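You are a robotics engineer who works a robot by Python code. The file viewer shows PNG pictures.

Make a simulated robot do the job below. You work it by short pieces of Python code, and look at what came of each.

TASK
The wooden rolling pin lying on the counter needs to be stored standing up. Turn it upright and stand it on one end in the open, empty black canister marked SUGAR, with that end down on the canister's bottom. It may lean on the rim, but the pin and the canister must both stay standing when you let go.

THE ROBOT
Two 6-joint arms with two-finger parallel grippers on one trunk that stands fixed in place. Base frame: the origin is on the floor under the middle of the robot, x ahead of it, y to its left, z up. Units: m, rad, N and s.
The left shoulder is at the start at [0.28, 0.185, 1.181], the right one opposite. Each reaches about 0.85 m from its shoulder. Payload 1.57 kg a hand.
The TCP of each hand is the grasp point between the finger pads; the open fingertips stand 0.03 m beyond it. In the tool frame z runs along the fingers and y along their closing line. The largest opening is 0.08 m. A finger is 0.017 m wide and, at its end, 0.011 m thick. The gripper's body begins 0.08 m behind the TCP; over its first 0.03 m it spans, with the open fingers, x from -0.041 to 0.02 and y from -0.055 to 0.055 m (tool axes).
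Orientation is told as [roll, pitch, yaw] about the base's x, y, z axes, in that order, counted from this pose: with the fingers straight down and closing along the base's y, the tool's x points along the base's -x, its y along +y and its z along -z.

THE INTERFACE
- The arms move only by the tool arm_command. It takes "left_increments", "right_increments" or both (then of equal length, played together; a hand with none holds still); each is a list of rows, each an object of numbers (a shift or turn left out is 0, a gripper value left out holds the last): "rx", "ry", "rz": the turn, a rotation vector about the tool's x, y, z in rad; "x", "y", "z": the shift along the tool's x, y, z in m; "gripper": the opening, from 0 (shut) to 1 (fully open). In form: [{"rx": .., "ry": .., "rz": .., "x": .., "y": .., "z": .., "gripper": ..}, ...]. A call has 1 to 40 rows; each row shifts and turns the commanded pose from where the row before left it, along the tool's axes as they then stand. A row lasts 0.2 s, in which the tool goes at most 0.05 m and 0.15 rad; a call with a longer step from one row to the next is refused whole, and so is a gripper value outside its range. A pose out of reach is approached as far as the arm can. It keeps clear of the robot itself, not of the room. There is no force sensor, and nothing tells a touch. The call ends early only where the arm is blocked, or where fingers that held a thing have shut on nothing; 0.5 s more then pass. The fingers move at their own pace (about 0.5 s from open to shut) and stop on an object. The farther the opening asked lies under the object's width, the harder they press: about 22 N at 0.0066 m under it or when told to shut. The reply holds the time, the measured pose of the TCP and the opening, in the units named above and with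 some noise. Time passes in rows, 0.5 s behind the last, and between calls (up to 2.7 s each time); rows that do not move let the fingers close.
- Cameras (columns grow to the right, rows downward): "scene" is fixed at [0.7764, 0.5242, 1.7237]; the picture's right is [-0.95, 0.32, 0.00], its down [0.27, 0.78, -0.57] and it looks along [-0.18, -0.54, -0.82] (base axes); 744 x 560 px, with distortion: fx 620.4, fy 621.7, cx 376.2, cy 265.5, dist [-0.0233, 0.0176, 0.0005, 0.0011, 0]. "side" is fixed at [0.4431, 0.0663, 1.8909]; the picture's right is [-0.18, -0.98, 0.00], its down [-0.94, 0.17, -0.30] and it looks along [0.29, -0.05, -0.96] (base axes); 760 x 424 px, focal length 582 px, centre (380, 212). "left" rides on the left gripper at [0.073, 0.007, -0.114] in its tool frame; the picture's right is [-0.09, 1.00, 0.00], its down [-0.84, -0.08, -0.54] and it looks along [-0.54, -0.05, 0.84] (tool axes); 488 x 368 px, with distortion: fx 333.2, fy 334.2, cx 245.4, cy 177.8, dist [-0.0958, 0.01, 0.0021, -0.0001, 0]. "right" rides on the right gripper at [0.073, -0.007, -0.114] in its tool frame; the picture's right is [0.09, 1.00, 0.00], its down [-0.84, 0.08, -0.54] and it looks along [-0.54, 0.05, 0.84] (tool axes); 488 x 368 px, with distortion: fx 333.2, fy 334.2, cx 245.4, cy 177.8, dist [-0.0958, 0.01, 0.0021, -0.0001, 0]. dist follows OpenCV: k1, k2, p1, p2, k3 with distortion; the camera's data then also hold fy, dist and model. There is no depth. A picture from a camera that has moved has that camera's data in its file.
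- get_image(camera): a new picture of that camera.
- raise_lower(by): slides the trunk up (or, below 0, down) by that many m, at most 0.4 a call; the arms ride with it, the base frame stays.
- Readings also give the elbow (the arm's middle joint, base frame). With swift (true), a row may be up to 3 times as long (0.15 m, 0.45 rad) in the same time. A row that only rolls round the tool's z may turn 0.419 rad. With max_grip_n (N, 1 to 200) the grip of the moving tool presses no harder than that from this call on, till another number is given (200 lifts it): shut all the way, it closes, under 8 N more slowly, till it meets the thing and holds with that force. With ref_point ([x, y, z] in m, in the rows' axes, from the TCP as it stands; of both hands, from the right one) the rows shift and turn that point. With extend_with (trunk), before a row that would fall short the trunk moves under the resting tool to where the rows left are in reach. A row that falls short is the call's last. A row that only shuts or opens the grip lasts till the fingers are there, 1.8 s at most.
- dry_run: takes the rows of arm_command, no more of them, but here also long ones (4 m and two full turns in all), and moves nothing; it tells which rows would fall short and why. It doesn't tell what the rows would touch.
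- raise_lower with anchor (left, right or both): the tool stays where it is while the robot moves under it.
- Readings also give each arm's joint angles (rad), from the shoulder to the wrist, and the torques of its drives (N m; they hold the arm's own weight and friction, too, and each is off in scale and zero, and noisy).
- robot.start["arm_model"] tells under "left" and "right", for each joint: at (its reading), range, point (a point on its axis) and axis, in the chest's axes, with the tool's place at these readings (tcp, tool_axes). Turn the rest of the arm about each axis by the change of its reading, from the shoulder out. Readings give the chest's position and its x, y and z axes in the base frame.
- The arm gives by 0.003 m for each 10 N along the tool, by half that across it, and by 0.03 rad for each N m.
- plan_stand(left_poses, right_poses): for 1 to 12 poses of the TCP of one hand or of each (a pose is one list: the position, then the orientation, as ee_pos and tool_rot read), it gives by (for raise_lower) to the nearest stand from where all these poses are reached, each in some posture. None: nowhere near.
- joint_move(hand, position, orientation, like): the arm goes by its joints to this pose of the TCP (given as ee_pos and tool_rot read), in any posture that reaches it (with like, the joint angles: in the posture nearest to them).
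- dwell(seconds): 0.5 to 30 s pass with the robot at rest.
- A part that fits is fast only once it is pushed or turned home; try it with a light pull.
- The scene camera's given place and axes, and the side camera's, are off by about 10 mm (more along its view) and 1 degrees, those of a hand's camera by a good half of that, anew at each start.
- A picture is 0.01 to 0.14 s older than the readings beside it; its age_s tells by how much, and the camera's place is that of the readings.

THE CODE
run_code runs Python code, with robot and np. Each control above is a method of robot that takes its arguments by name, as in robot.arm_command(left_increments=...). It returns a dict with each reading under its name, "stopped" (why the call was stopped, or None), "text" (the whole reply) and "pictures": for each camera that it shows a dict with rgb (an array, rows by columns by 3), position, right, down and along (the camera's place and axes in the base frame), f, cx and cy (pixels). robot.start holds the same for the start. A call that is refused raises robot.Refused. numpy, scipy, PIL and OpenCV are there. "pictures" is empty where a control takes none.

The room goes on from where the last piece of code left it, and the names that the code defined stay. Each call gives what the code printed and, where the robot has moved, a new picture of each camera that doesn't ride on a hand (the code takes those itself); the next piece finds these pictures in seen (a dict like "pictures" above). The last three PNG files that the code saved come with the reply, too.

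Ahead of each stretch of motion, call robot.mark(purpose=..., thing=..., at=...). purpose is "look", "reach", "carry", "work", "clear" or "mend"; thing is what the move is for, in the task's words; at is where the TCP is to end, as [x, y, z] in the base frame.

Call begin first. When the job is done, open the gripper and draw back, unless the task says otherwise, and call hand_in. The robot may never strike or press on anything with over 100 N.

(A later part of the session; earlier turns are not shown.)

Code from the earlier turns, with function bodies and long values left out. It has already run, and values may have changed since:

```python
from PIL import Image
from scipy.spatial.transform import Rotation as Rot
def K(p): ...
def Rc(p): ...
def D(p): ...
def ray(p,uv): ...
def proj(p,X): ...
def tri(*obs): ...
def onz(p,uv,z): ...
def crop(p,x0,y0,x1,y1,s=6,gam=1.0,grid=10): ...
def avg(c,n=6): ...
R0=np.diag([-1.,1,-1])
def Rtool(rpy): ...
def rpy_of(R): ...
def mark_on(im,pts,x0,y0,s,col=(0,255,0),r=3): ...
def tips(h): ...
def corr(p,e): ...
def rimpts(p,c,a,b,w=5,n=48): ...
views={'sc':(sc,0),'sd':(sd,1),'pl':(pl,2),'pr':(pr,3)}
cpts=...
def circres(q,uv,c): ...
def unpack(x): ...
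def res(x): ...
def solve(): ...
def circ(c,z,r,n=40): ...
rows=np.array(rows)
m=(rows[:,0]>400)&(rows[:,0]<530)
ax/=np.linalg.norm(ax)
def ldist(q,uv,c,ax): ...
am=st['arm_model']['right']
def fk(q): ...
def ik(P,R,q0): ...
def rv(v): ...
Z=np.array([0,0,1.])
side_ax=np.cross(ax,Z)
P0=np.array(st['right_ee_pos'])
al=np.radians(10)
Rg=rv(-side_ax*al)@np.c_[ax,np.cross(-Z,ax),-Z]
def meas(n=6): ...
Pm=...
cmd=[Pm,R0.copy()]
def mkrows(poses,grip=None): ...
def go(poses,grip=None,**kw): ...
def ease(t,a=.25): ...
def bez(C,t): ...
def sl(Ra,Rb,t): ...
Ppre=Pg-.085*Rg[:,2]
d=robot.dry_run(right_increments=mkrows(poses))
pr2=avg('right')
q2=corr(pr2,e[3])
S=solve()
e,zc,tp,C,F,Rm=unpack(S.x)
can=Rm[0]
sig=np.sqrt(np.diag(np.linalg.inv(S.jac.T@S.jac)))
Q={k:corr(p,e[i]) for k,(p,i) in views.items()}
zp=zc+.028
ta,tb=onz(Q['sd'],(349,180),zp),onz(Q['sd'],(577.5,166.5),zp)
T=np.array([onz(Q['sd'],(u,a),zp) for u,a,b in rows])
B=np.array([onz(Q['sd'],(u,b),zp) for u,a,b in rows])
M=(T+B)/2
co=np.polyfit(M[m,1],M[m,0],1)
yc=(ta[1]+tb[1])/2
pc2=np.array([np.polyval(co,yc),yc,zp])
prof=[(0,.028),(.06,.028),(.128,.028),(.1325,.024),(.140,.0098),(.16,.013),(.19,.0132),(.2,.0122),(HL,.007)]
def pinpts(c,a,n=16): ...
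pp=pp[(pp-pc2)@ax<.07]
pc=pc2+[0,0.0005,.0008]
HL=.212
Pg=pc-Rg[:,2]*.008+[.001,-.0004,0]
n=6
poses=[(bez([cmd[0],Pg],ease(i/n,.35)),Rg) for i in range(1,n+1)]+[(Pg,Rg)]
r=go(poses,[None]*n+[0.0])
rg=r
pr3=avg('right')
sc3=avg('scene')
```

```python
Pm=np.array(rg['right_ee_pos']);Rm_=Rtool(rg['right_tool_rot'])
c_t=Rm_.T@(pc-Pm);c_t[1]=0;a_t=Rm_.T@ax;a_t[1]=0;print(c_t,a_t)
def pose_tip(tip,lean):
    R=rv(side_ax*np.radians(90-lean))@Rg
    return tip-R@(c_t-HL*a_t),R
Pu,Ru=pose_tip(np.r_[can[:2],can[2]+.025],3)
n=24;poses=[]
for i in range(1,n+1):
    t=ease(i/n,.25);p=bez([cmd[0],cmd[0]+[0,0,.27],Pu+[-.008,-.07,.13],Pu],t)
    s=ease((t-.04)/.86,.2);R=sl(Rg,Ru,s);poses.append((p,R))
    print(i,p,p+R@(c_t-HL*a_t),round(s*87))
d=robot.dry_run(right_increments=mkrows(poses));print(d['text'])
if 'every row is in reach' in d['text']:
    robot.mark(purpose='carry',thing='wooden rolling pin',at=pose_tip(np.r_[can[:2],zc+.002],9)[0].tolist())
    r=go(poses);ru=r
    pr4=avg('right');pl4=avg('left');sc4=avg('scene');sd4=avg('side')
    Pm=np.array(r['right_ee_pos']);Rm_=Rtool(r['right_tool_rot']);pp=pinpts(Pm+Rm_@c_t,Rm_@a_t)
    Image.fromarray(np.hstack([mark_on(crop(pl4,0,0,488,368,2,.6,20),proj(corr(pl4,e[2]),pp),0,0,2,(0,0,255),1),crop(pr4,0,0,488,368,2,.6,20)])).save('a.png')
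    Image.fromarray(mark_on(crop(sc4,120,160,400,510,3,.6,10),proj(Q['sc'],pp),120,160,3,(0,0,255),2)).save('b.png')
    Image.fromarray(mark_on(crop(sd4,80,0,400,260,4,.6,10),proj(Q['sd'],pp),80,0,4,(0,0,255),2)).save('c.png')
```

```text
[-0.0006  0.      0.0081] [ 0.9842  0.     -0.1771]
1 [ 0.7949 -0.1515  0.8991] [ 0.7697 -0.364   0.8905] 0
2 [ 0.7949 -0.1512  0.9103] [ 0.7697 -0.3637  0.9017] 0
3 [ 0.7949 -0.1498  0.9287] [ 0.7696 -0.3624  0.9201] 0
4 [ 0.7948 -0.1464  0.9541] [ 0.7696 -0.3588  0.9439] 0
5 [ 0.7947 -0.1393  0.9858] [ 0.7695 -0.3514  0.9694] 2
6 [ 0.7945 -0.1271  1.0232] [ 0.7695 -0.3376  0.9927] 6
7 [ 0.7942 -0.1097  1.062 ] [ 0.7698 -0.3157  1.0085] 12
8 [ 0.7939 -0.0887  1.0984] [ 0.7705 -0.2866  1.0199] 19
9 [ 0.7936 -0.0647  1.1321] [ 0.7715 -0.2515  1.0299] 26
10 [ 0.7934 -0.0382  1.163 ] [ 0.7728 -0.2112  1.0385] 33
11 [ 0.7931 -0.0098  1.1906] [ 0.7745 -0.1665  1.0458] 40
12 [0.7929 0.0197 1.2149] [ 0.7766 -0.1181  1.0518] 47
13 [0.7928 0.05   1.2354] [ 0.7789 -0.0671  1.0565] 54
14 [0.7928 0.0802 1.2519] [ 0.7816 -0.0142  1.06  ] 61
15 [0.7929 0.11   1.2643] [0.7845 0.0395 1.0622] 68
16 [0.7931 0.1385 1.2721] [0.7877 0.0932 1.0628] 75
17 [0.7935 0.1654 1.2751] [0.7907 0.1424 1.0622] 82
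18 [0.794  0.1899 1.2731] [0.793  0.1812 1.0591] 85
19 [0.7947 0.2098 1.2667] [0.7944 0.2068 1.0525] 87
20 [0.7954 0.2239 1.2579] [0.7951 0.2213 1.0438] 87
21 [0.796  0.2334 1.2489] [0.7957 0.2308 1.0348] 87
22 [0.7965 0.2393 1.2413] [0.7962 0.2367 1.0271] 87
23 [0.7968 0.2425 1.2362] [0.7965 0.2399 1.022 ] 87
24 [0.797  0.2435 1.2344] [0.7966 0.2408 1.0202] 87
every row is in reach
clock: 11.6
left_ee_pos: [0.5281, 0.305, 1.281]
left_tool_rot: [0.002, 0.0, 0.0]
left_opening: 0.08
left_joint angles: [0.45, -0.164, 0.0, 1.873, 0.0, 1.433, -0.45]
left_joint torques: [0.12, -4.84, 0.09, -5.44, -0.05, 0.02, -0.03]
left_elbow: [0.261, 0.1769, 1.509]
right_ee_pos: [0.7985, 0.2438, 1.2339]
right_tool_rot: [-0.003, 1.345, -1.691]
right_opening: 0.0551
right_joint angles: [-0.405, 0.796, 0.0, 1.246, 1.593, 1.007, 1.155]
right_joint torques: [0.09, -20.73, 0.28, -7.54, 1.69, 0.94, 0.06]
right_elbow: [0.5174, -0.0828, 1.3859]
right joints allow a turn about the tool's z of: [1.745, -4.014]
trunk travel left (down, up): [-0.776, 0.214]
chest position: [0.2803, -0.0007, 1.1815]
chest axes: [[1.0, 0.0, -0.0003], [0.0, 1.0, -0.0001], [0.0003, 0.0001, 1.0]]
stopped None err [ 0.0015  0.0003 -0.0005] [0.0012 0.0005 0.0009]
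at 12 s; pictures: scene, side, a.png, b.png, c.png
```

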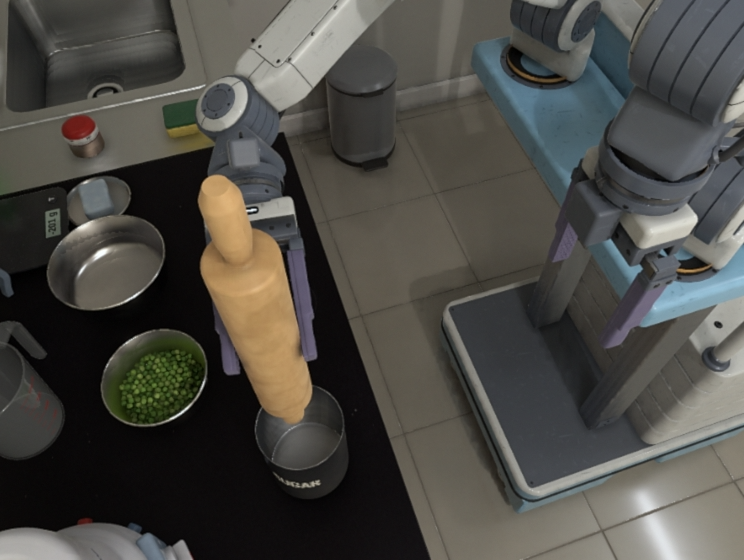

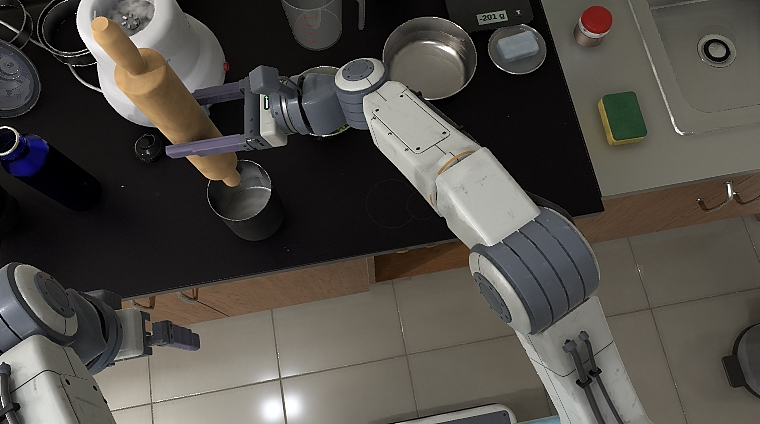

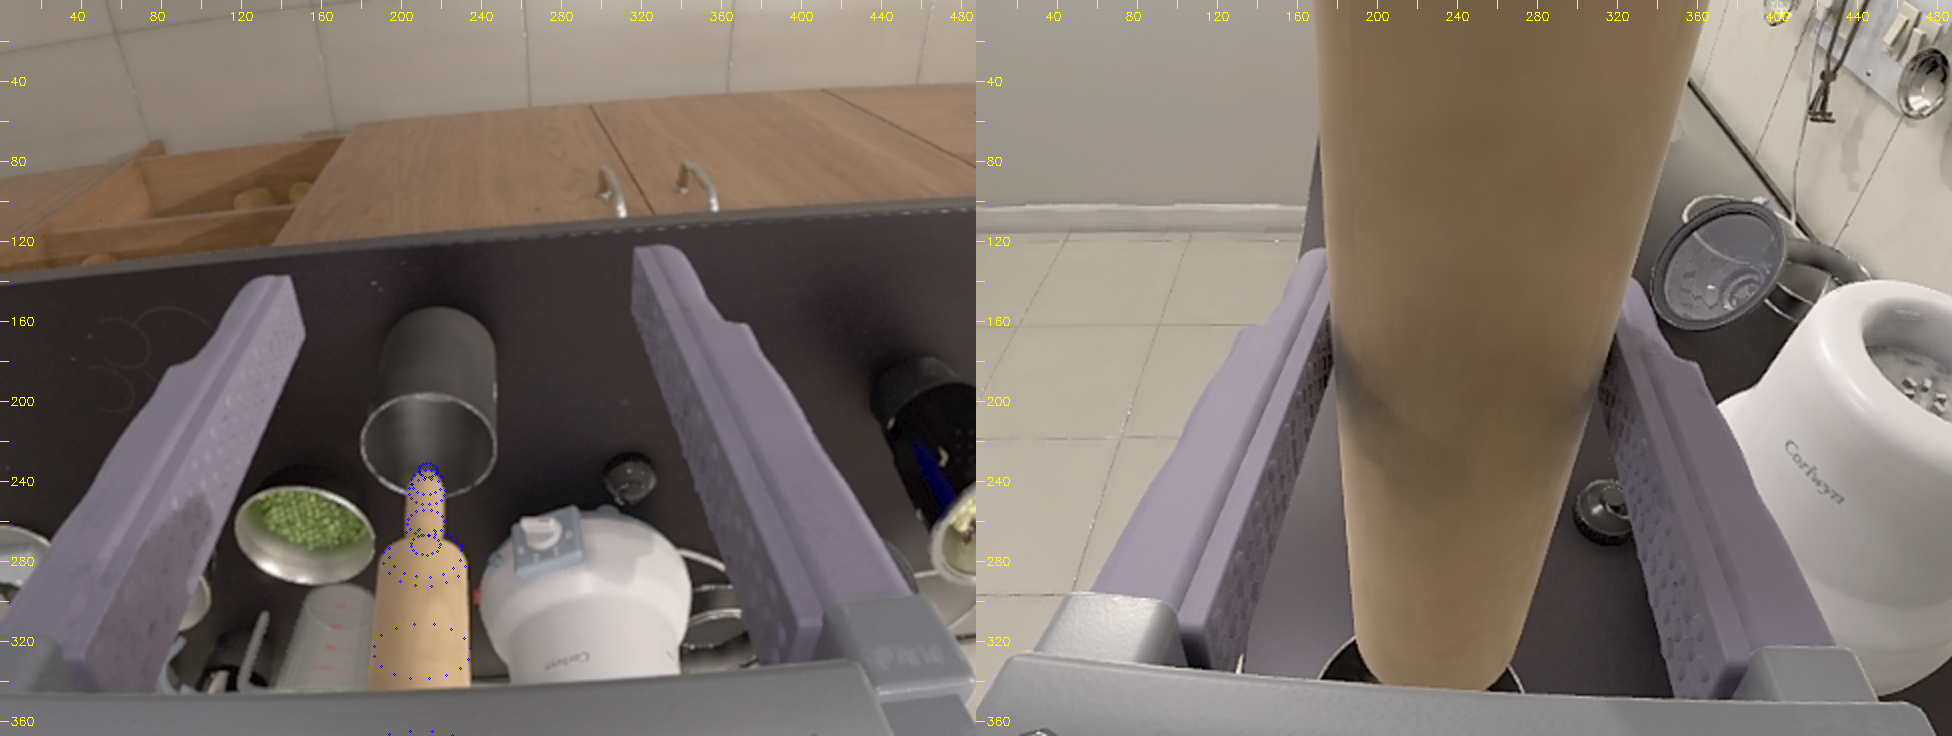

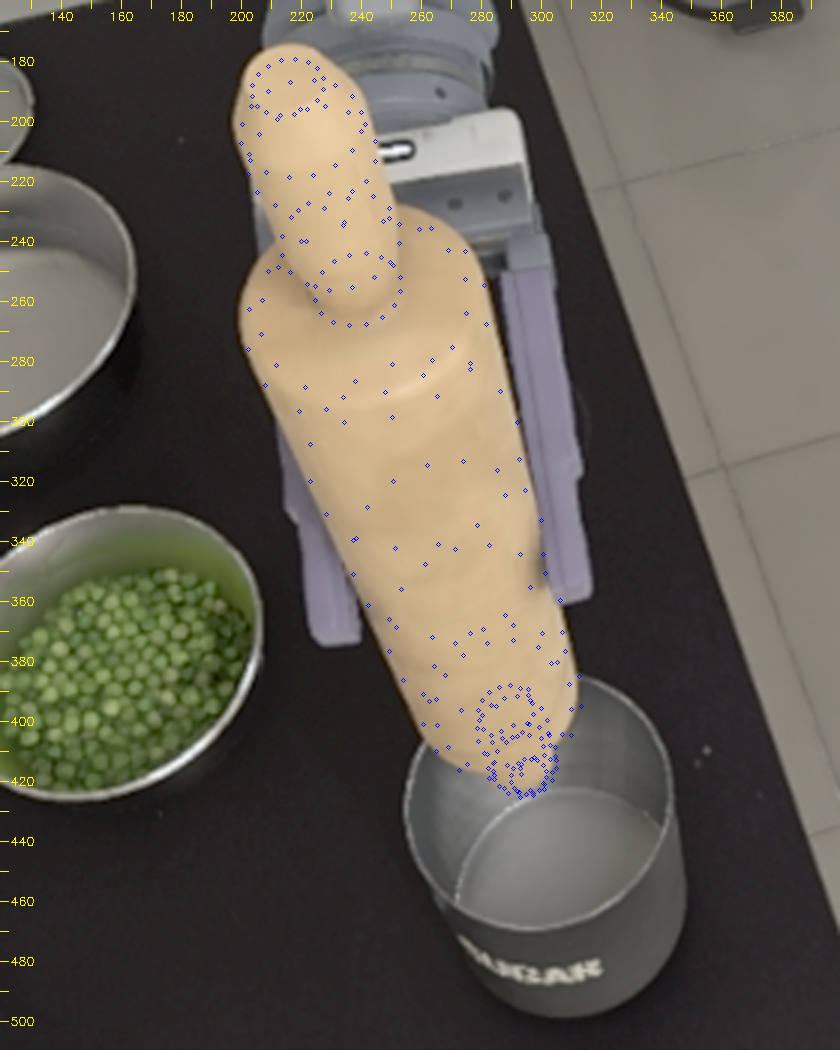

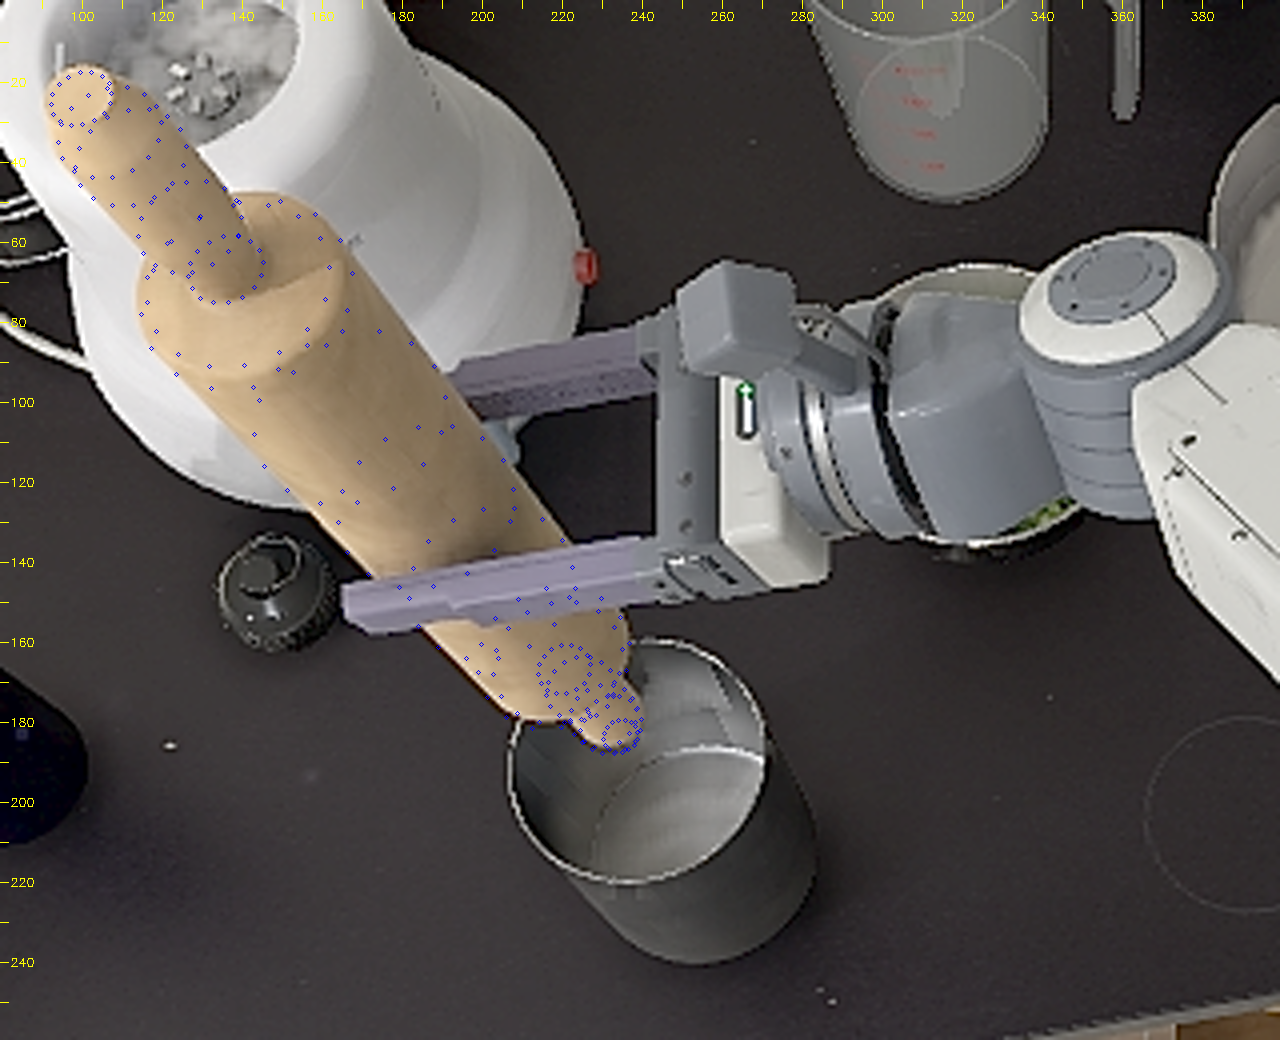

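```python
tip0=np.r_[can[:2],can[2]+.025]
tip1=np.r_[can[:2],zc+.003]+[-.001,0,0]
n=13;poses=[]
for i in range(1,n+1):
    u=i/n;t=1-(1-u)**3*(1+3*u)
    poses.append(pose_tip(tip0+(tip1-tip0)*t,3+(9-3)*t))
robot.mark(purpose='carry',thing='wooden rolling pin',at=poses[-1][0].tolist())
r=go(poses)
def show(r):
    global pr5,pl5,sc5,sd5
    pr5=avg('right');pl5=avg('left');sc5=avg('scene');sd5=avg('side')
    Pm=np.array(r['right_ee_pos']);Rm_=Rtool(r['right_tool_rot']);pp=np.r_[pinpts(Pm+Rm_@c_t,Rm_@a_t),circ(can,can[2],can[3])]
    print('tip',Pm+Rm_@(c_t-HL*a_t))
    Image.fromarray(np.hstack([mark_on(crop(pl5,150,140,300,324,4,.6,10),proj(corr(pl5,e[2]),pp),150,140,4,(0,0,255),1),crop(pr5,0,0,488,368,2,.6,20)])).save('a.png')
    Image.fromarray(mark_on(crop(sc5,200,300,380,510,5,.6,10),proj(Q['sc'],pp),200,300,5,(0,0,255),2)).save('b.png')
    Image.fromarray(mark_on(crop(sd5,80,60,320,260,5,.6,10),proj(Q['sd'],pp),80,60,5,(0,0,255),2)).save('c.png')
show(r)
```

```text
clock: 14.4
left_ee_pos: [0.528, 0.305, 1.281]
left_tool_rot: [0.002, 0.0, 0.0]
left_opening: 0.08
left_joint angles: [0.45, -0.164, 0.0, 1.873, 0.0, 1.433, -0.45]
left_joint torques: [0.02, -4.78, 0.07, -5.44, -0.03, -0.03, -0.02]
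left_elbow: [0.261, 0.1769, 1.509]
right_ee_pos: [0.7993, 0.2663, 1.0753]
right_tool_rot: [-0.009, 1.244, -1.695]
right_opening: 0.0551
right_joint angles: [-0.45, 1.065, 0.0, 1.213, 1.677, 0.935, 0.929]
right_joint torques: [-0.13, -22.01, 0.28, -6.88, 1.36, 1.3, 0.06]
right_elbow: [0.5552, -0.0525, 1.3089]
right joints allow a turn about the tool's z of: [2.094, -3.84]
trunk travel left (down, up): [-0.776, 0.214]
chest position: [0.2802, -0.0007, 1.1815]
chest axes: [[1.0, 0.0, -0.0002], [0.0, 1.0, -0.0001], [0.0002, 0.0001, 1.0]]
stopped None err [0.0007 0.0006 0.0009] [0.0051 0.0023 0.0025]
tip [0.7959 0.2425 0.8625]
at 14 s; pictures: scene, side, a.png, b.png, c.png
```

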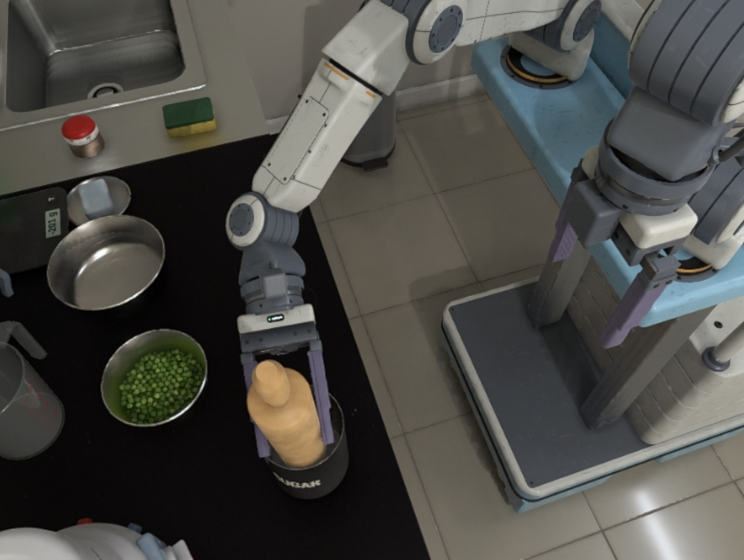

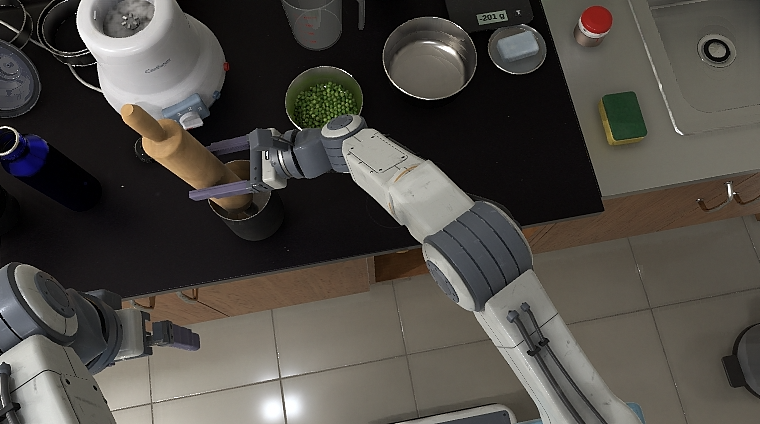

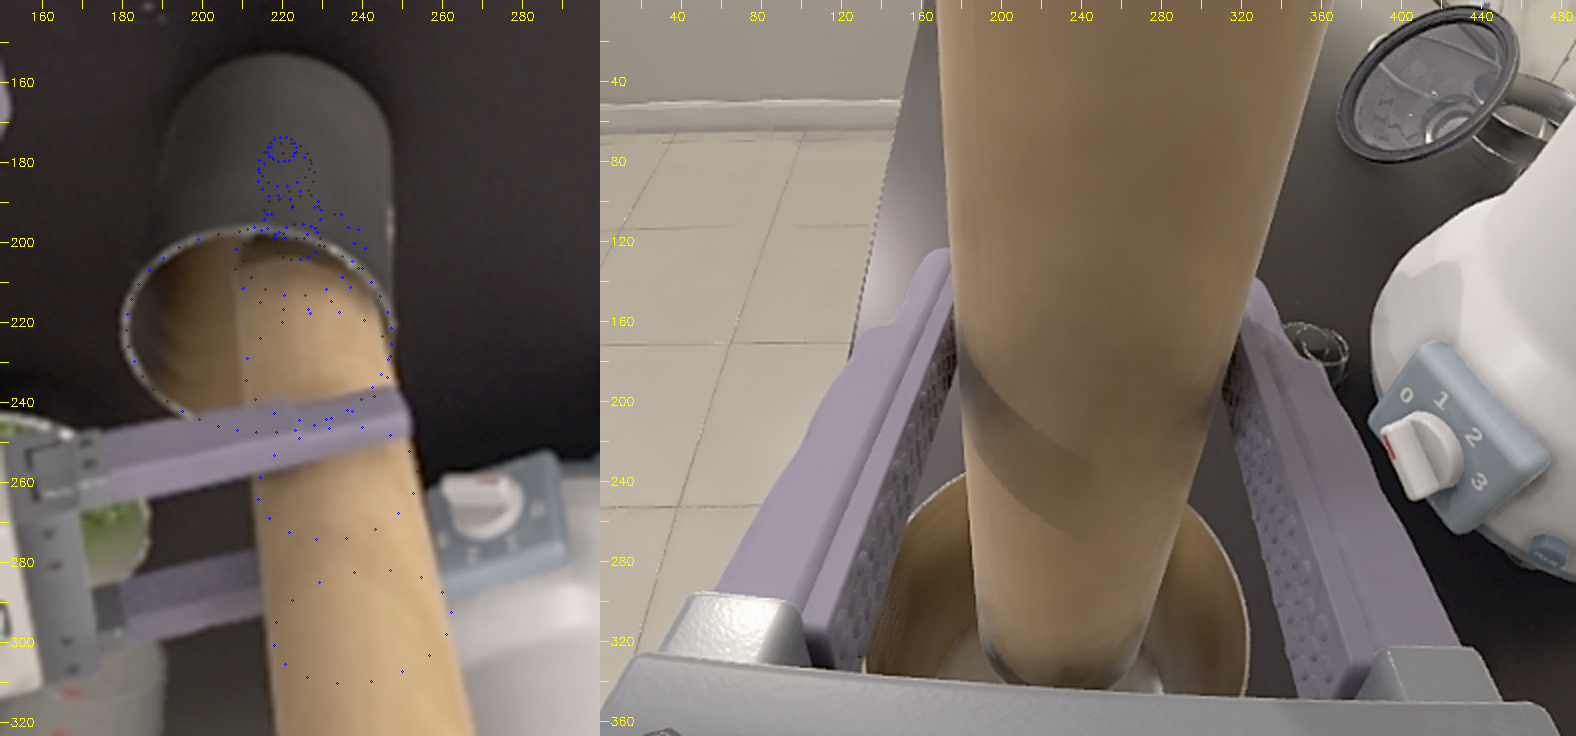

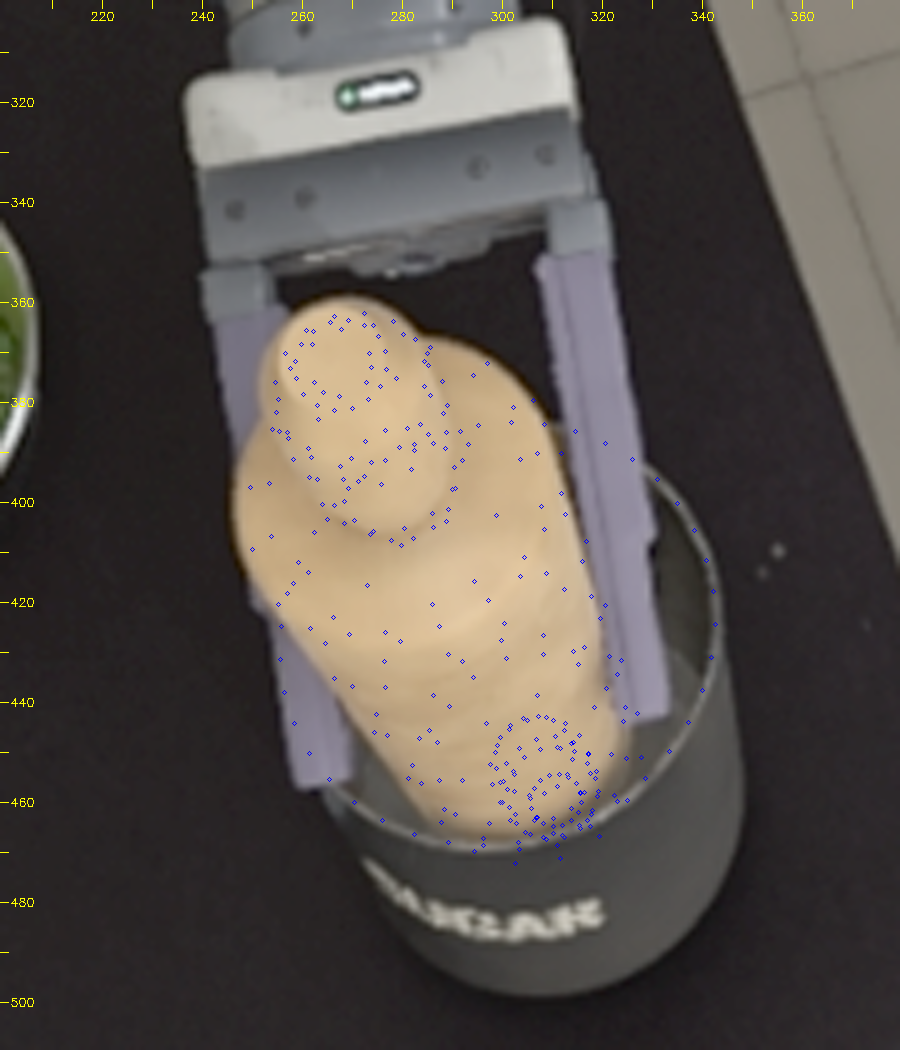

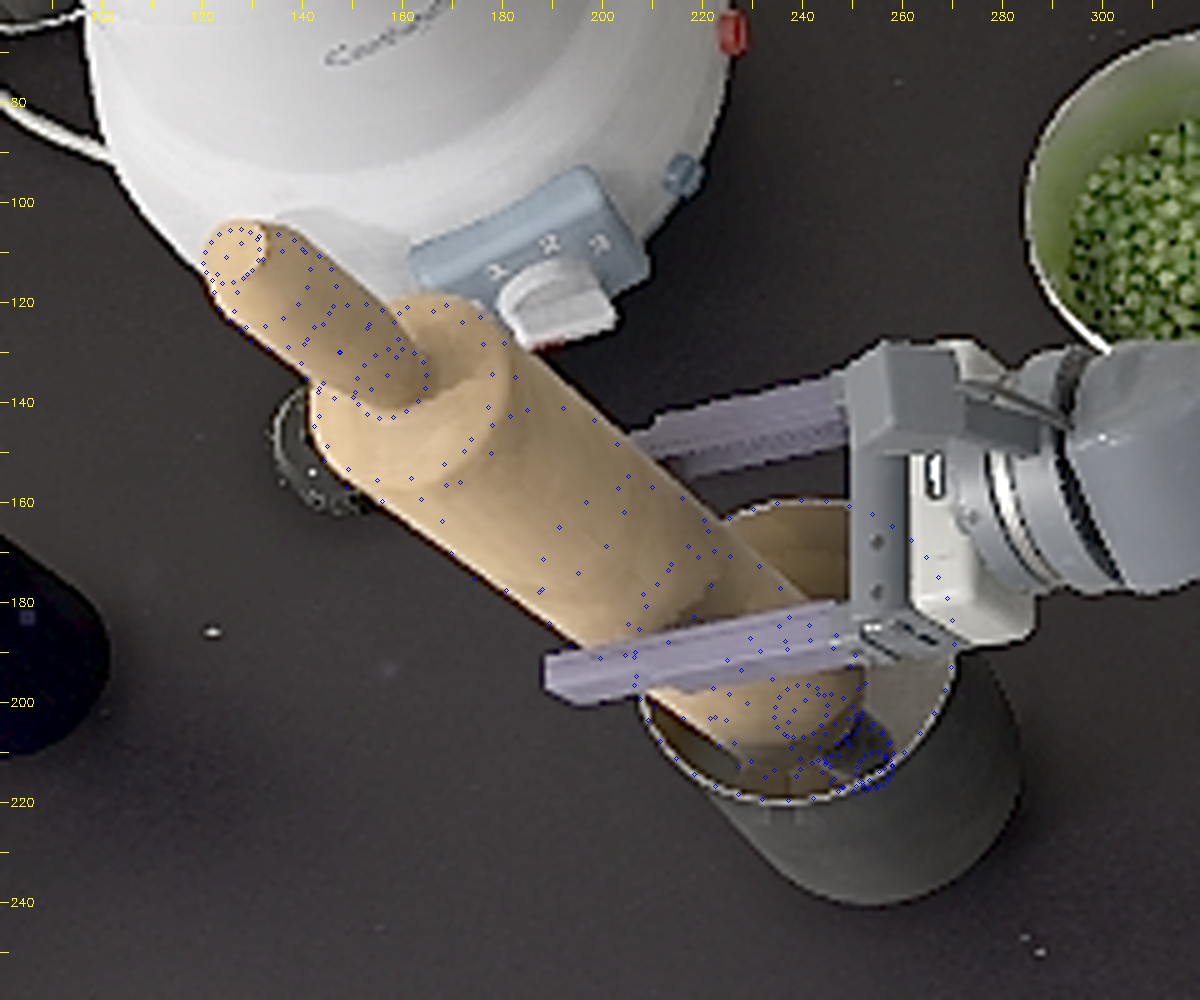

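```python
def wristM(r):
    q=r['right_joint angles'];R=np.eye(3);A=[]
    for i in range(7):
        a=np.array(am['axis'][i]);A.append(R@a);R=R@rv(a*(q[i]-am['at'][i]))
    return np.linalg.solve(np.array(A[4:]),np.array(r['right_joint torques'][4:]))
print(wristM(ru),wristM(r))
tip2=tip1+[0,-.0007,-.003]
poses=[pose_tip(tip1+(tip2-tip1)*t,9+.5*t) for t in(.55,1)]
robot.mark(purpose='carry',thing='wooden rolling pin',at=poses[-1][0].tolist())
r=go(poses);print(wristM(r));show(r)
```

```text
[ 2.168  -0.1784  0.0504] [ 2.0913 -0.1689  0.0241]
clock: 15.4
left_ee_pos: [0.5279, 0.3049, 1.281]
left_tool_rot: [0.002, 0.0, 0.0]
left_opening: 0.08
left_joint angles: [0.45, -0.164, 0.0, 1.874, 0.0, 1.431, -0.45]
left_joint torques: [0.02, -4.8, 0.05, -5.47, -0.05, 0.02, -0.03]
left_elbow: [0.261, 0.1769, 1.509]
right_ee_pos: [0.7981, 0.2676, 1.073]
right_tool_rot: [0.01, 1.233, -1.674]
right_opening: 0.0551
right_joint angles: [-0.454, 1.065, 0.0, 1.211, 1.669, 0.925, 0.929]
right_joint torques: [-0.12, -19.91, 0.29, -5.63, 0.81, 0.94, 0.05]
right_elbow: [0.5552, -0.0525, 1.3089]
right joints allow a turn about the tool's z of: [2.094, -3.84]
trunk travel left (down, up): [-0.776, 0.214]
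chest position: [0.2802, -0.0008, 1.1815]
chest axes: [[1.0, 0.0, -0.0001], [0.0, 1.0, 0.0], [0.0001, 0.0, 1.0]]
stopped None err [-0.0007  0.0008  0.0018] [ 0.0022 -0.0036  0.0055]
[ 1.3475 -0.0516  0.1464]
tip [0.7958 0.2414 0.8604]
at 15 s; pictures: scene, side, a.png, b.png, c.png
```

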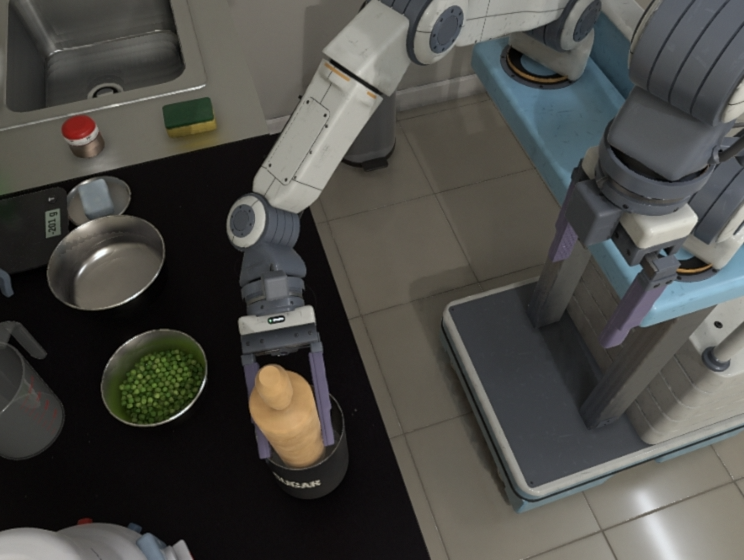

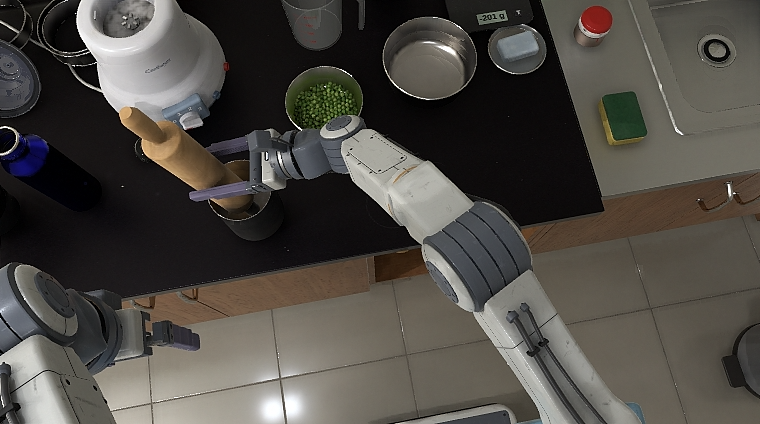

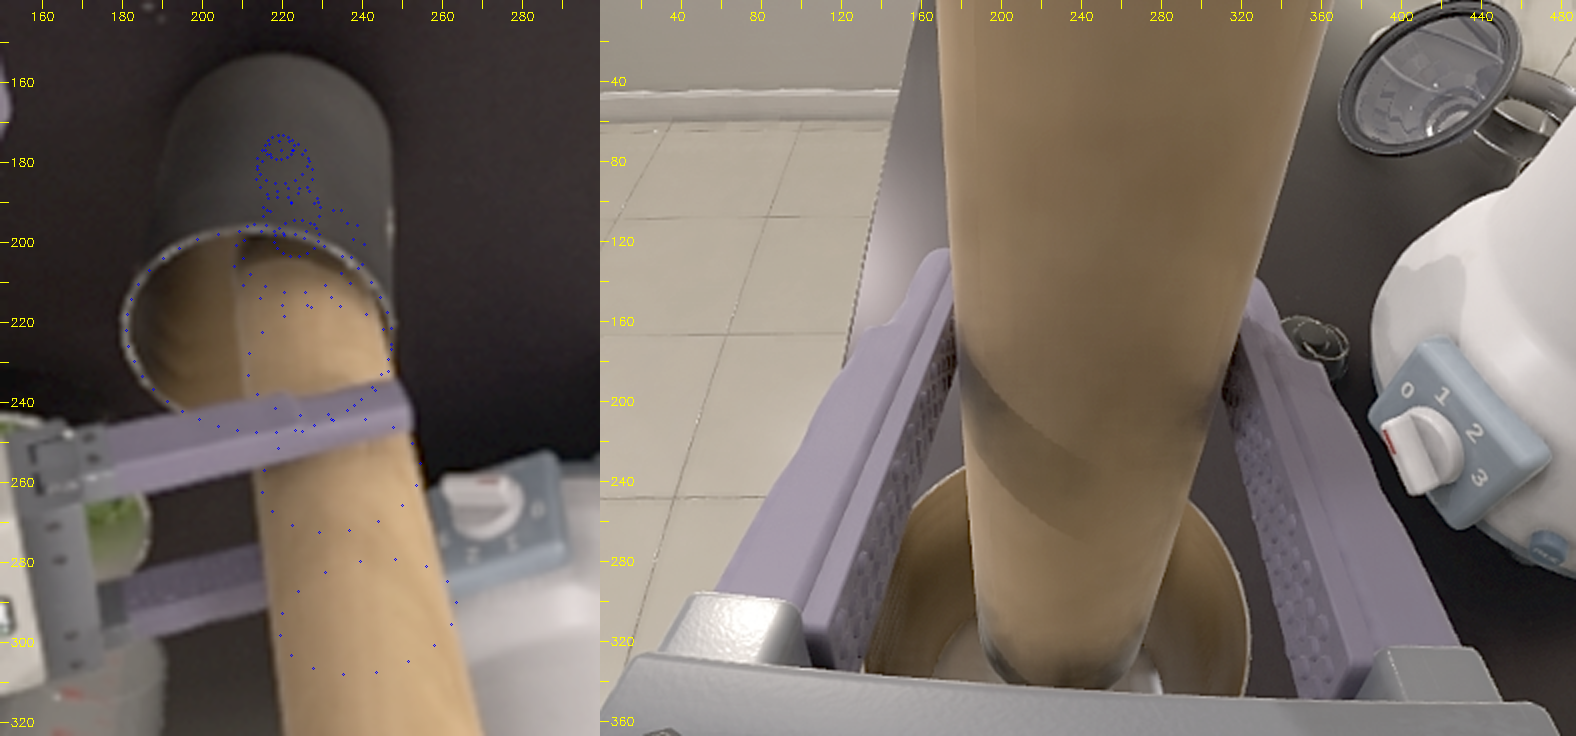

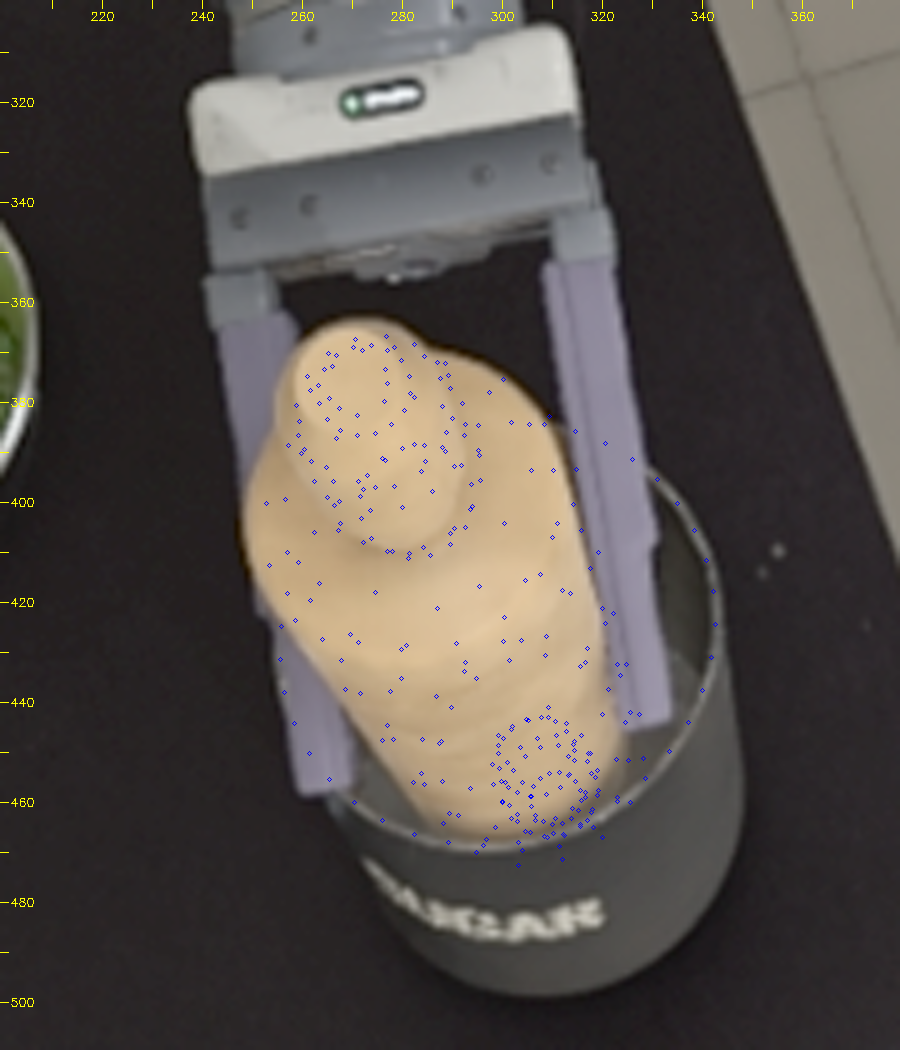

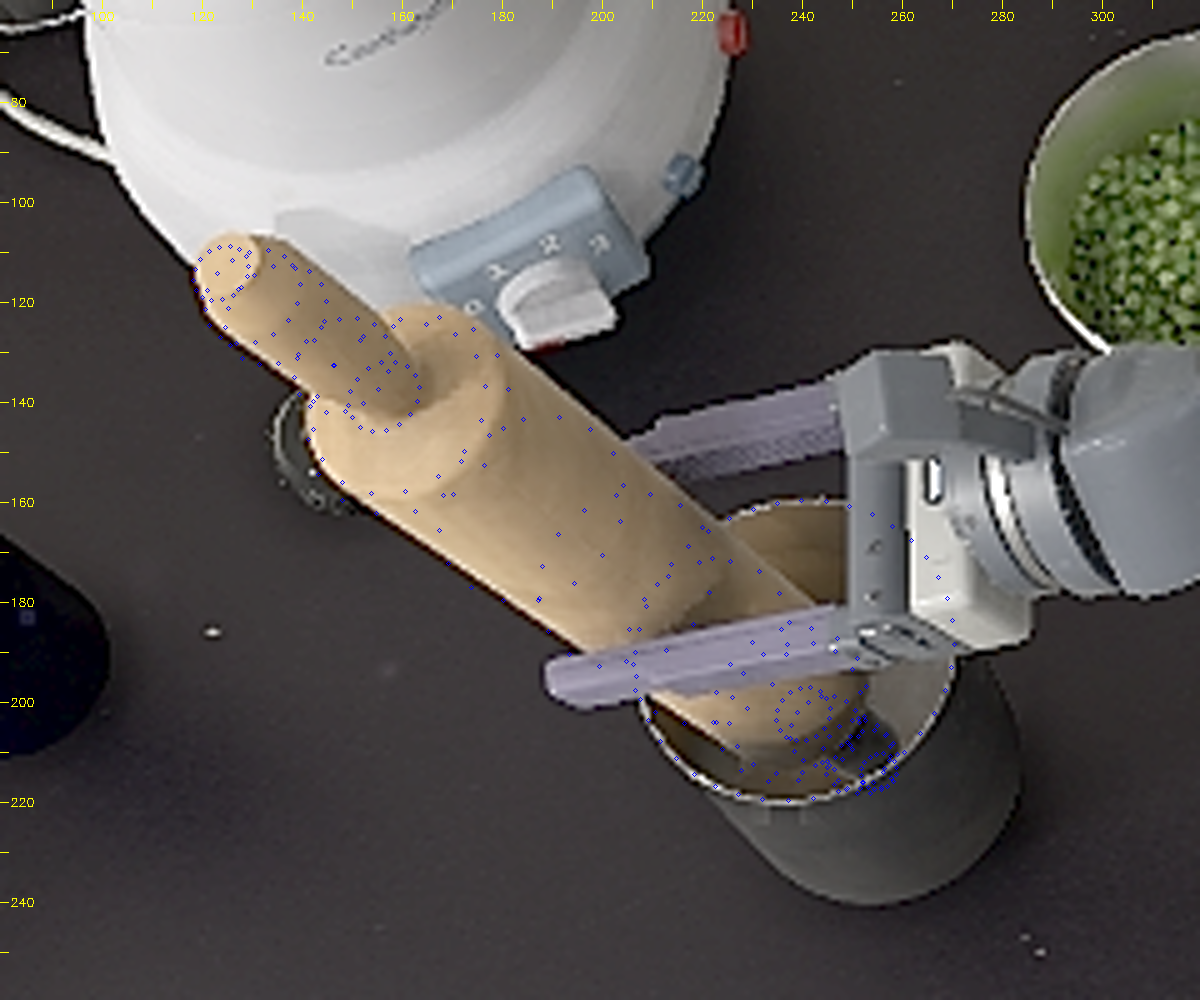

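```python
Pc=cmd[0]-.15*cmd[1][:,2]+[0,0,.01]
robot.mark(purpose='clear',thing='wooden rolling pin',at=Pc.tolist())
gs=[.64,.69,.74,.82,1.0]
r=go([(cmd[0],cmd[1])]*len(gs),gs);print(wristM(r));show(r)
```

```text
clock: 16.9
left_ee_pos: [0.5278, 0.3049, 1.2811]
left_tool_rot: [0.002, 0.0, 0.0]
left_opening: 0.08
left_joint angles: [0.45, -0.164, 0.0, 1.873, 0.0, 1.431, -0.45]
left_joint torques: [0.14, -4.9, 0.11, -5.57, -0.04, 0.03, -0.02]
left_elbow: [0.261, 0.1769, 1.509]
right_ee_pos: [0.7996, 0.2669, 1.0708]
right_tool_rot: [0.008, 1.233, -1.676]
right_opening: 0.0801
right_joint angles: [-0.454, 1.07, 0.0, 1.208, 1.669, 0.925, 0.929]
right_joint torques: [-0.02, -18.77, 0.27, -5.03, 0.7, 0.54, 0.0]
right_elbow: [0.5532, -0.0512, 1.307]
right joints allow a turn about the tool's z of: [2.094, -3.84]
trunk travel left (down, up): [-0.776, 0.214]
chest position: [0.2801, -0.0007, 1.1815]
chest axes: [[1.0, 0.0, -0.0001], [0.0, 1.0, 0.0], [0.0001, 0.0, 1.0]]
stopped None err [ 0.0008  0.0001 -0.0004] [ 0.0022 -0.0029  0.0054]
[ 1.0153 -0.1477 -0.0856]
tip [0.7972 0.2407 0.8582]
at 17 s; pictures: scene, side, a.png, b.png, c.png
```

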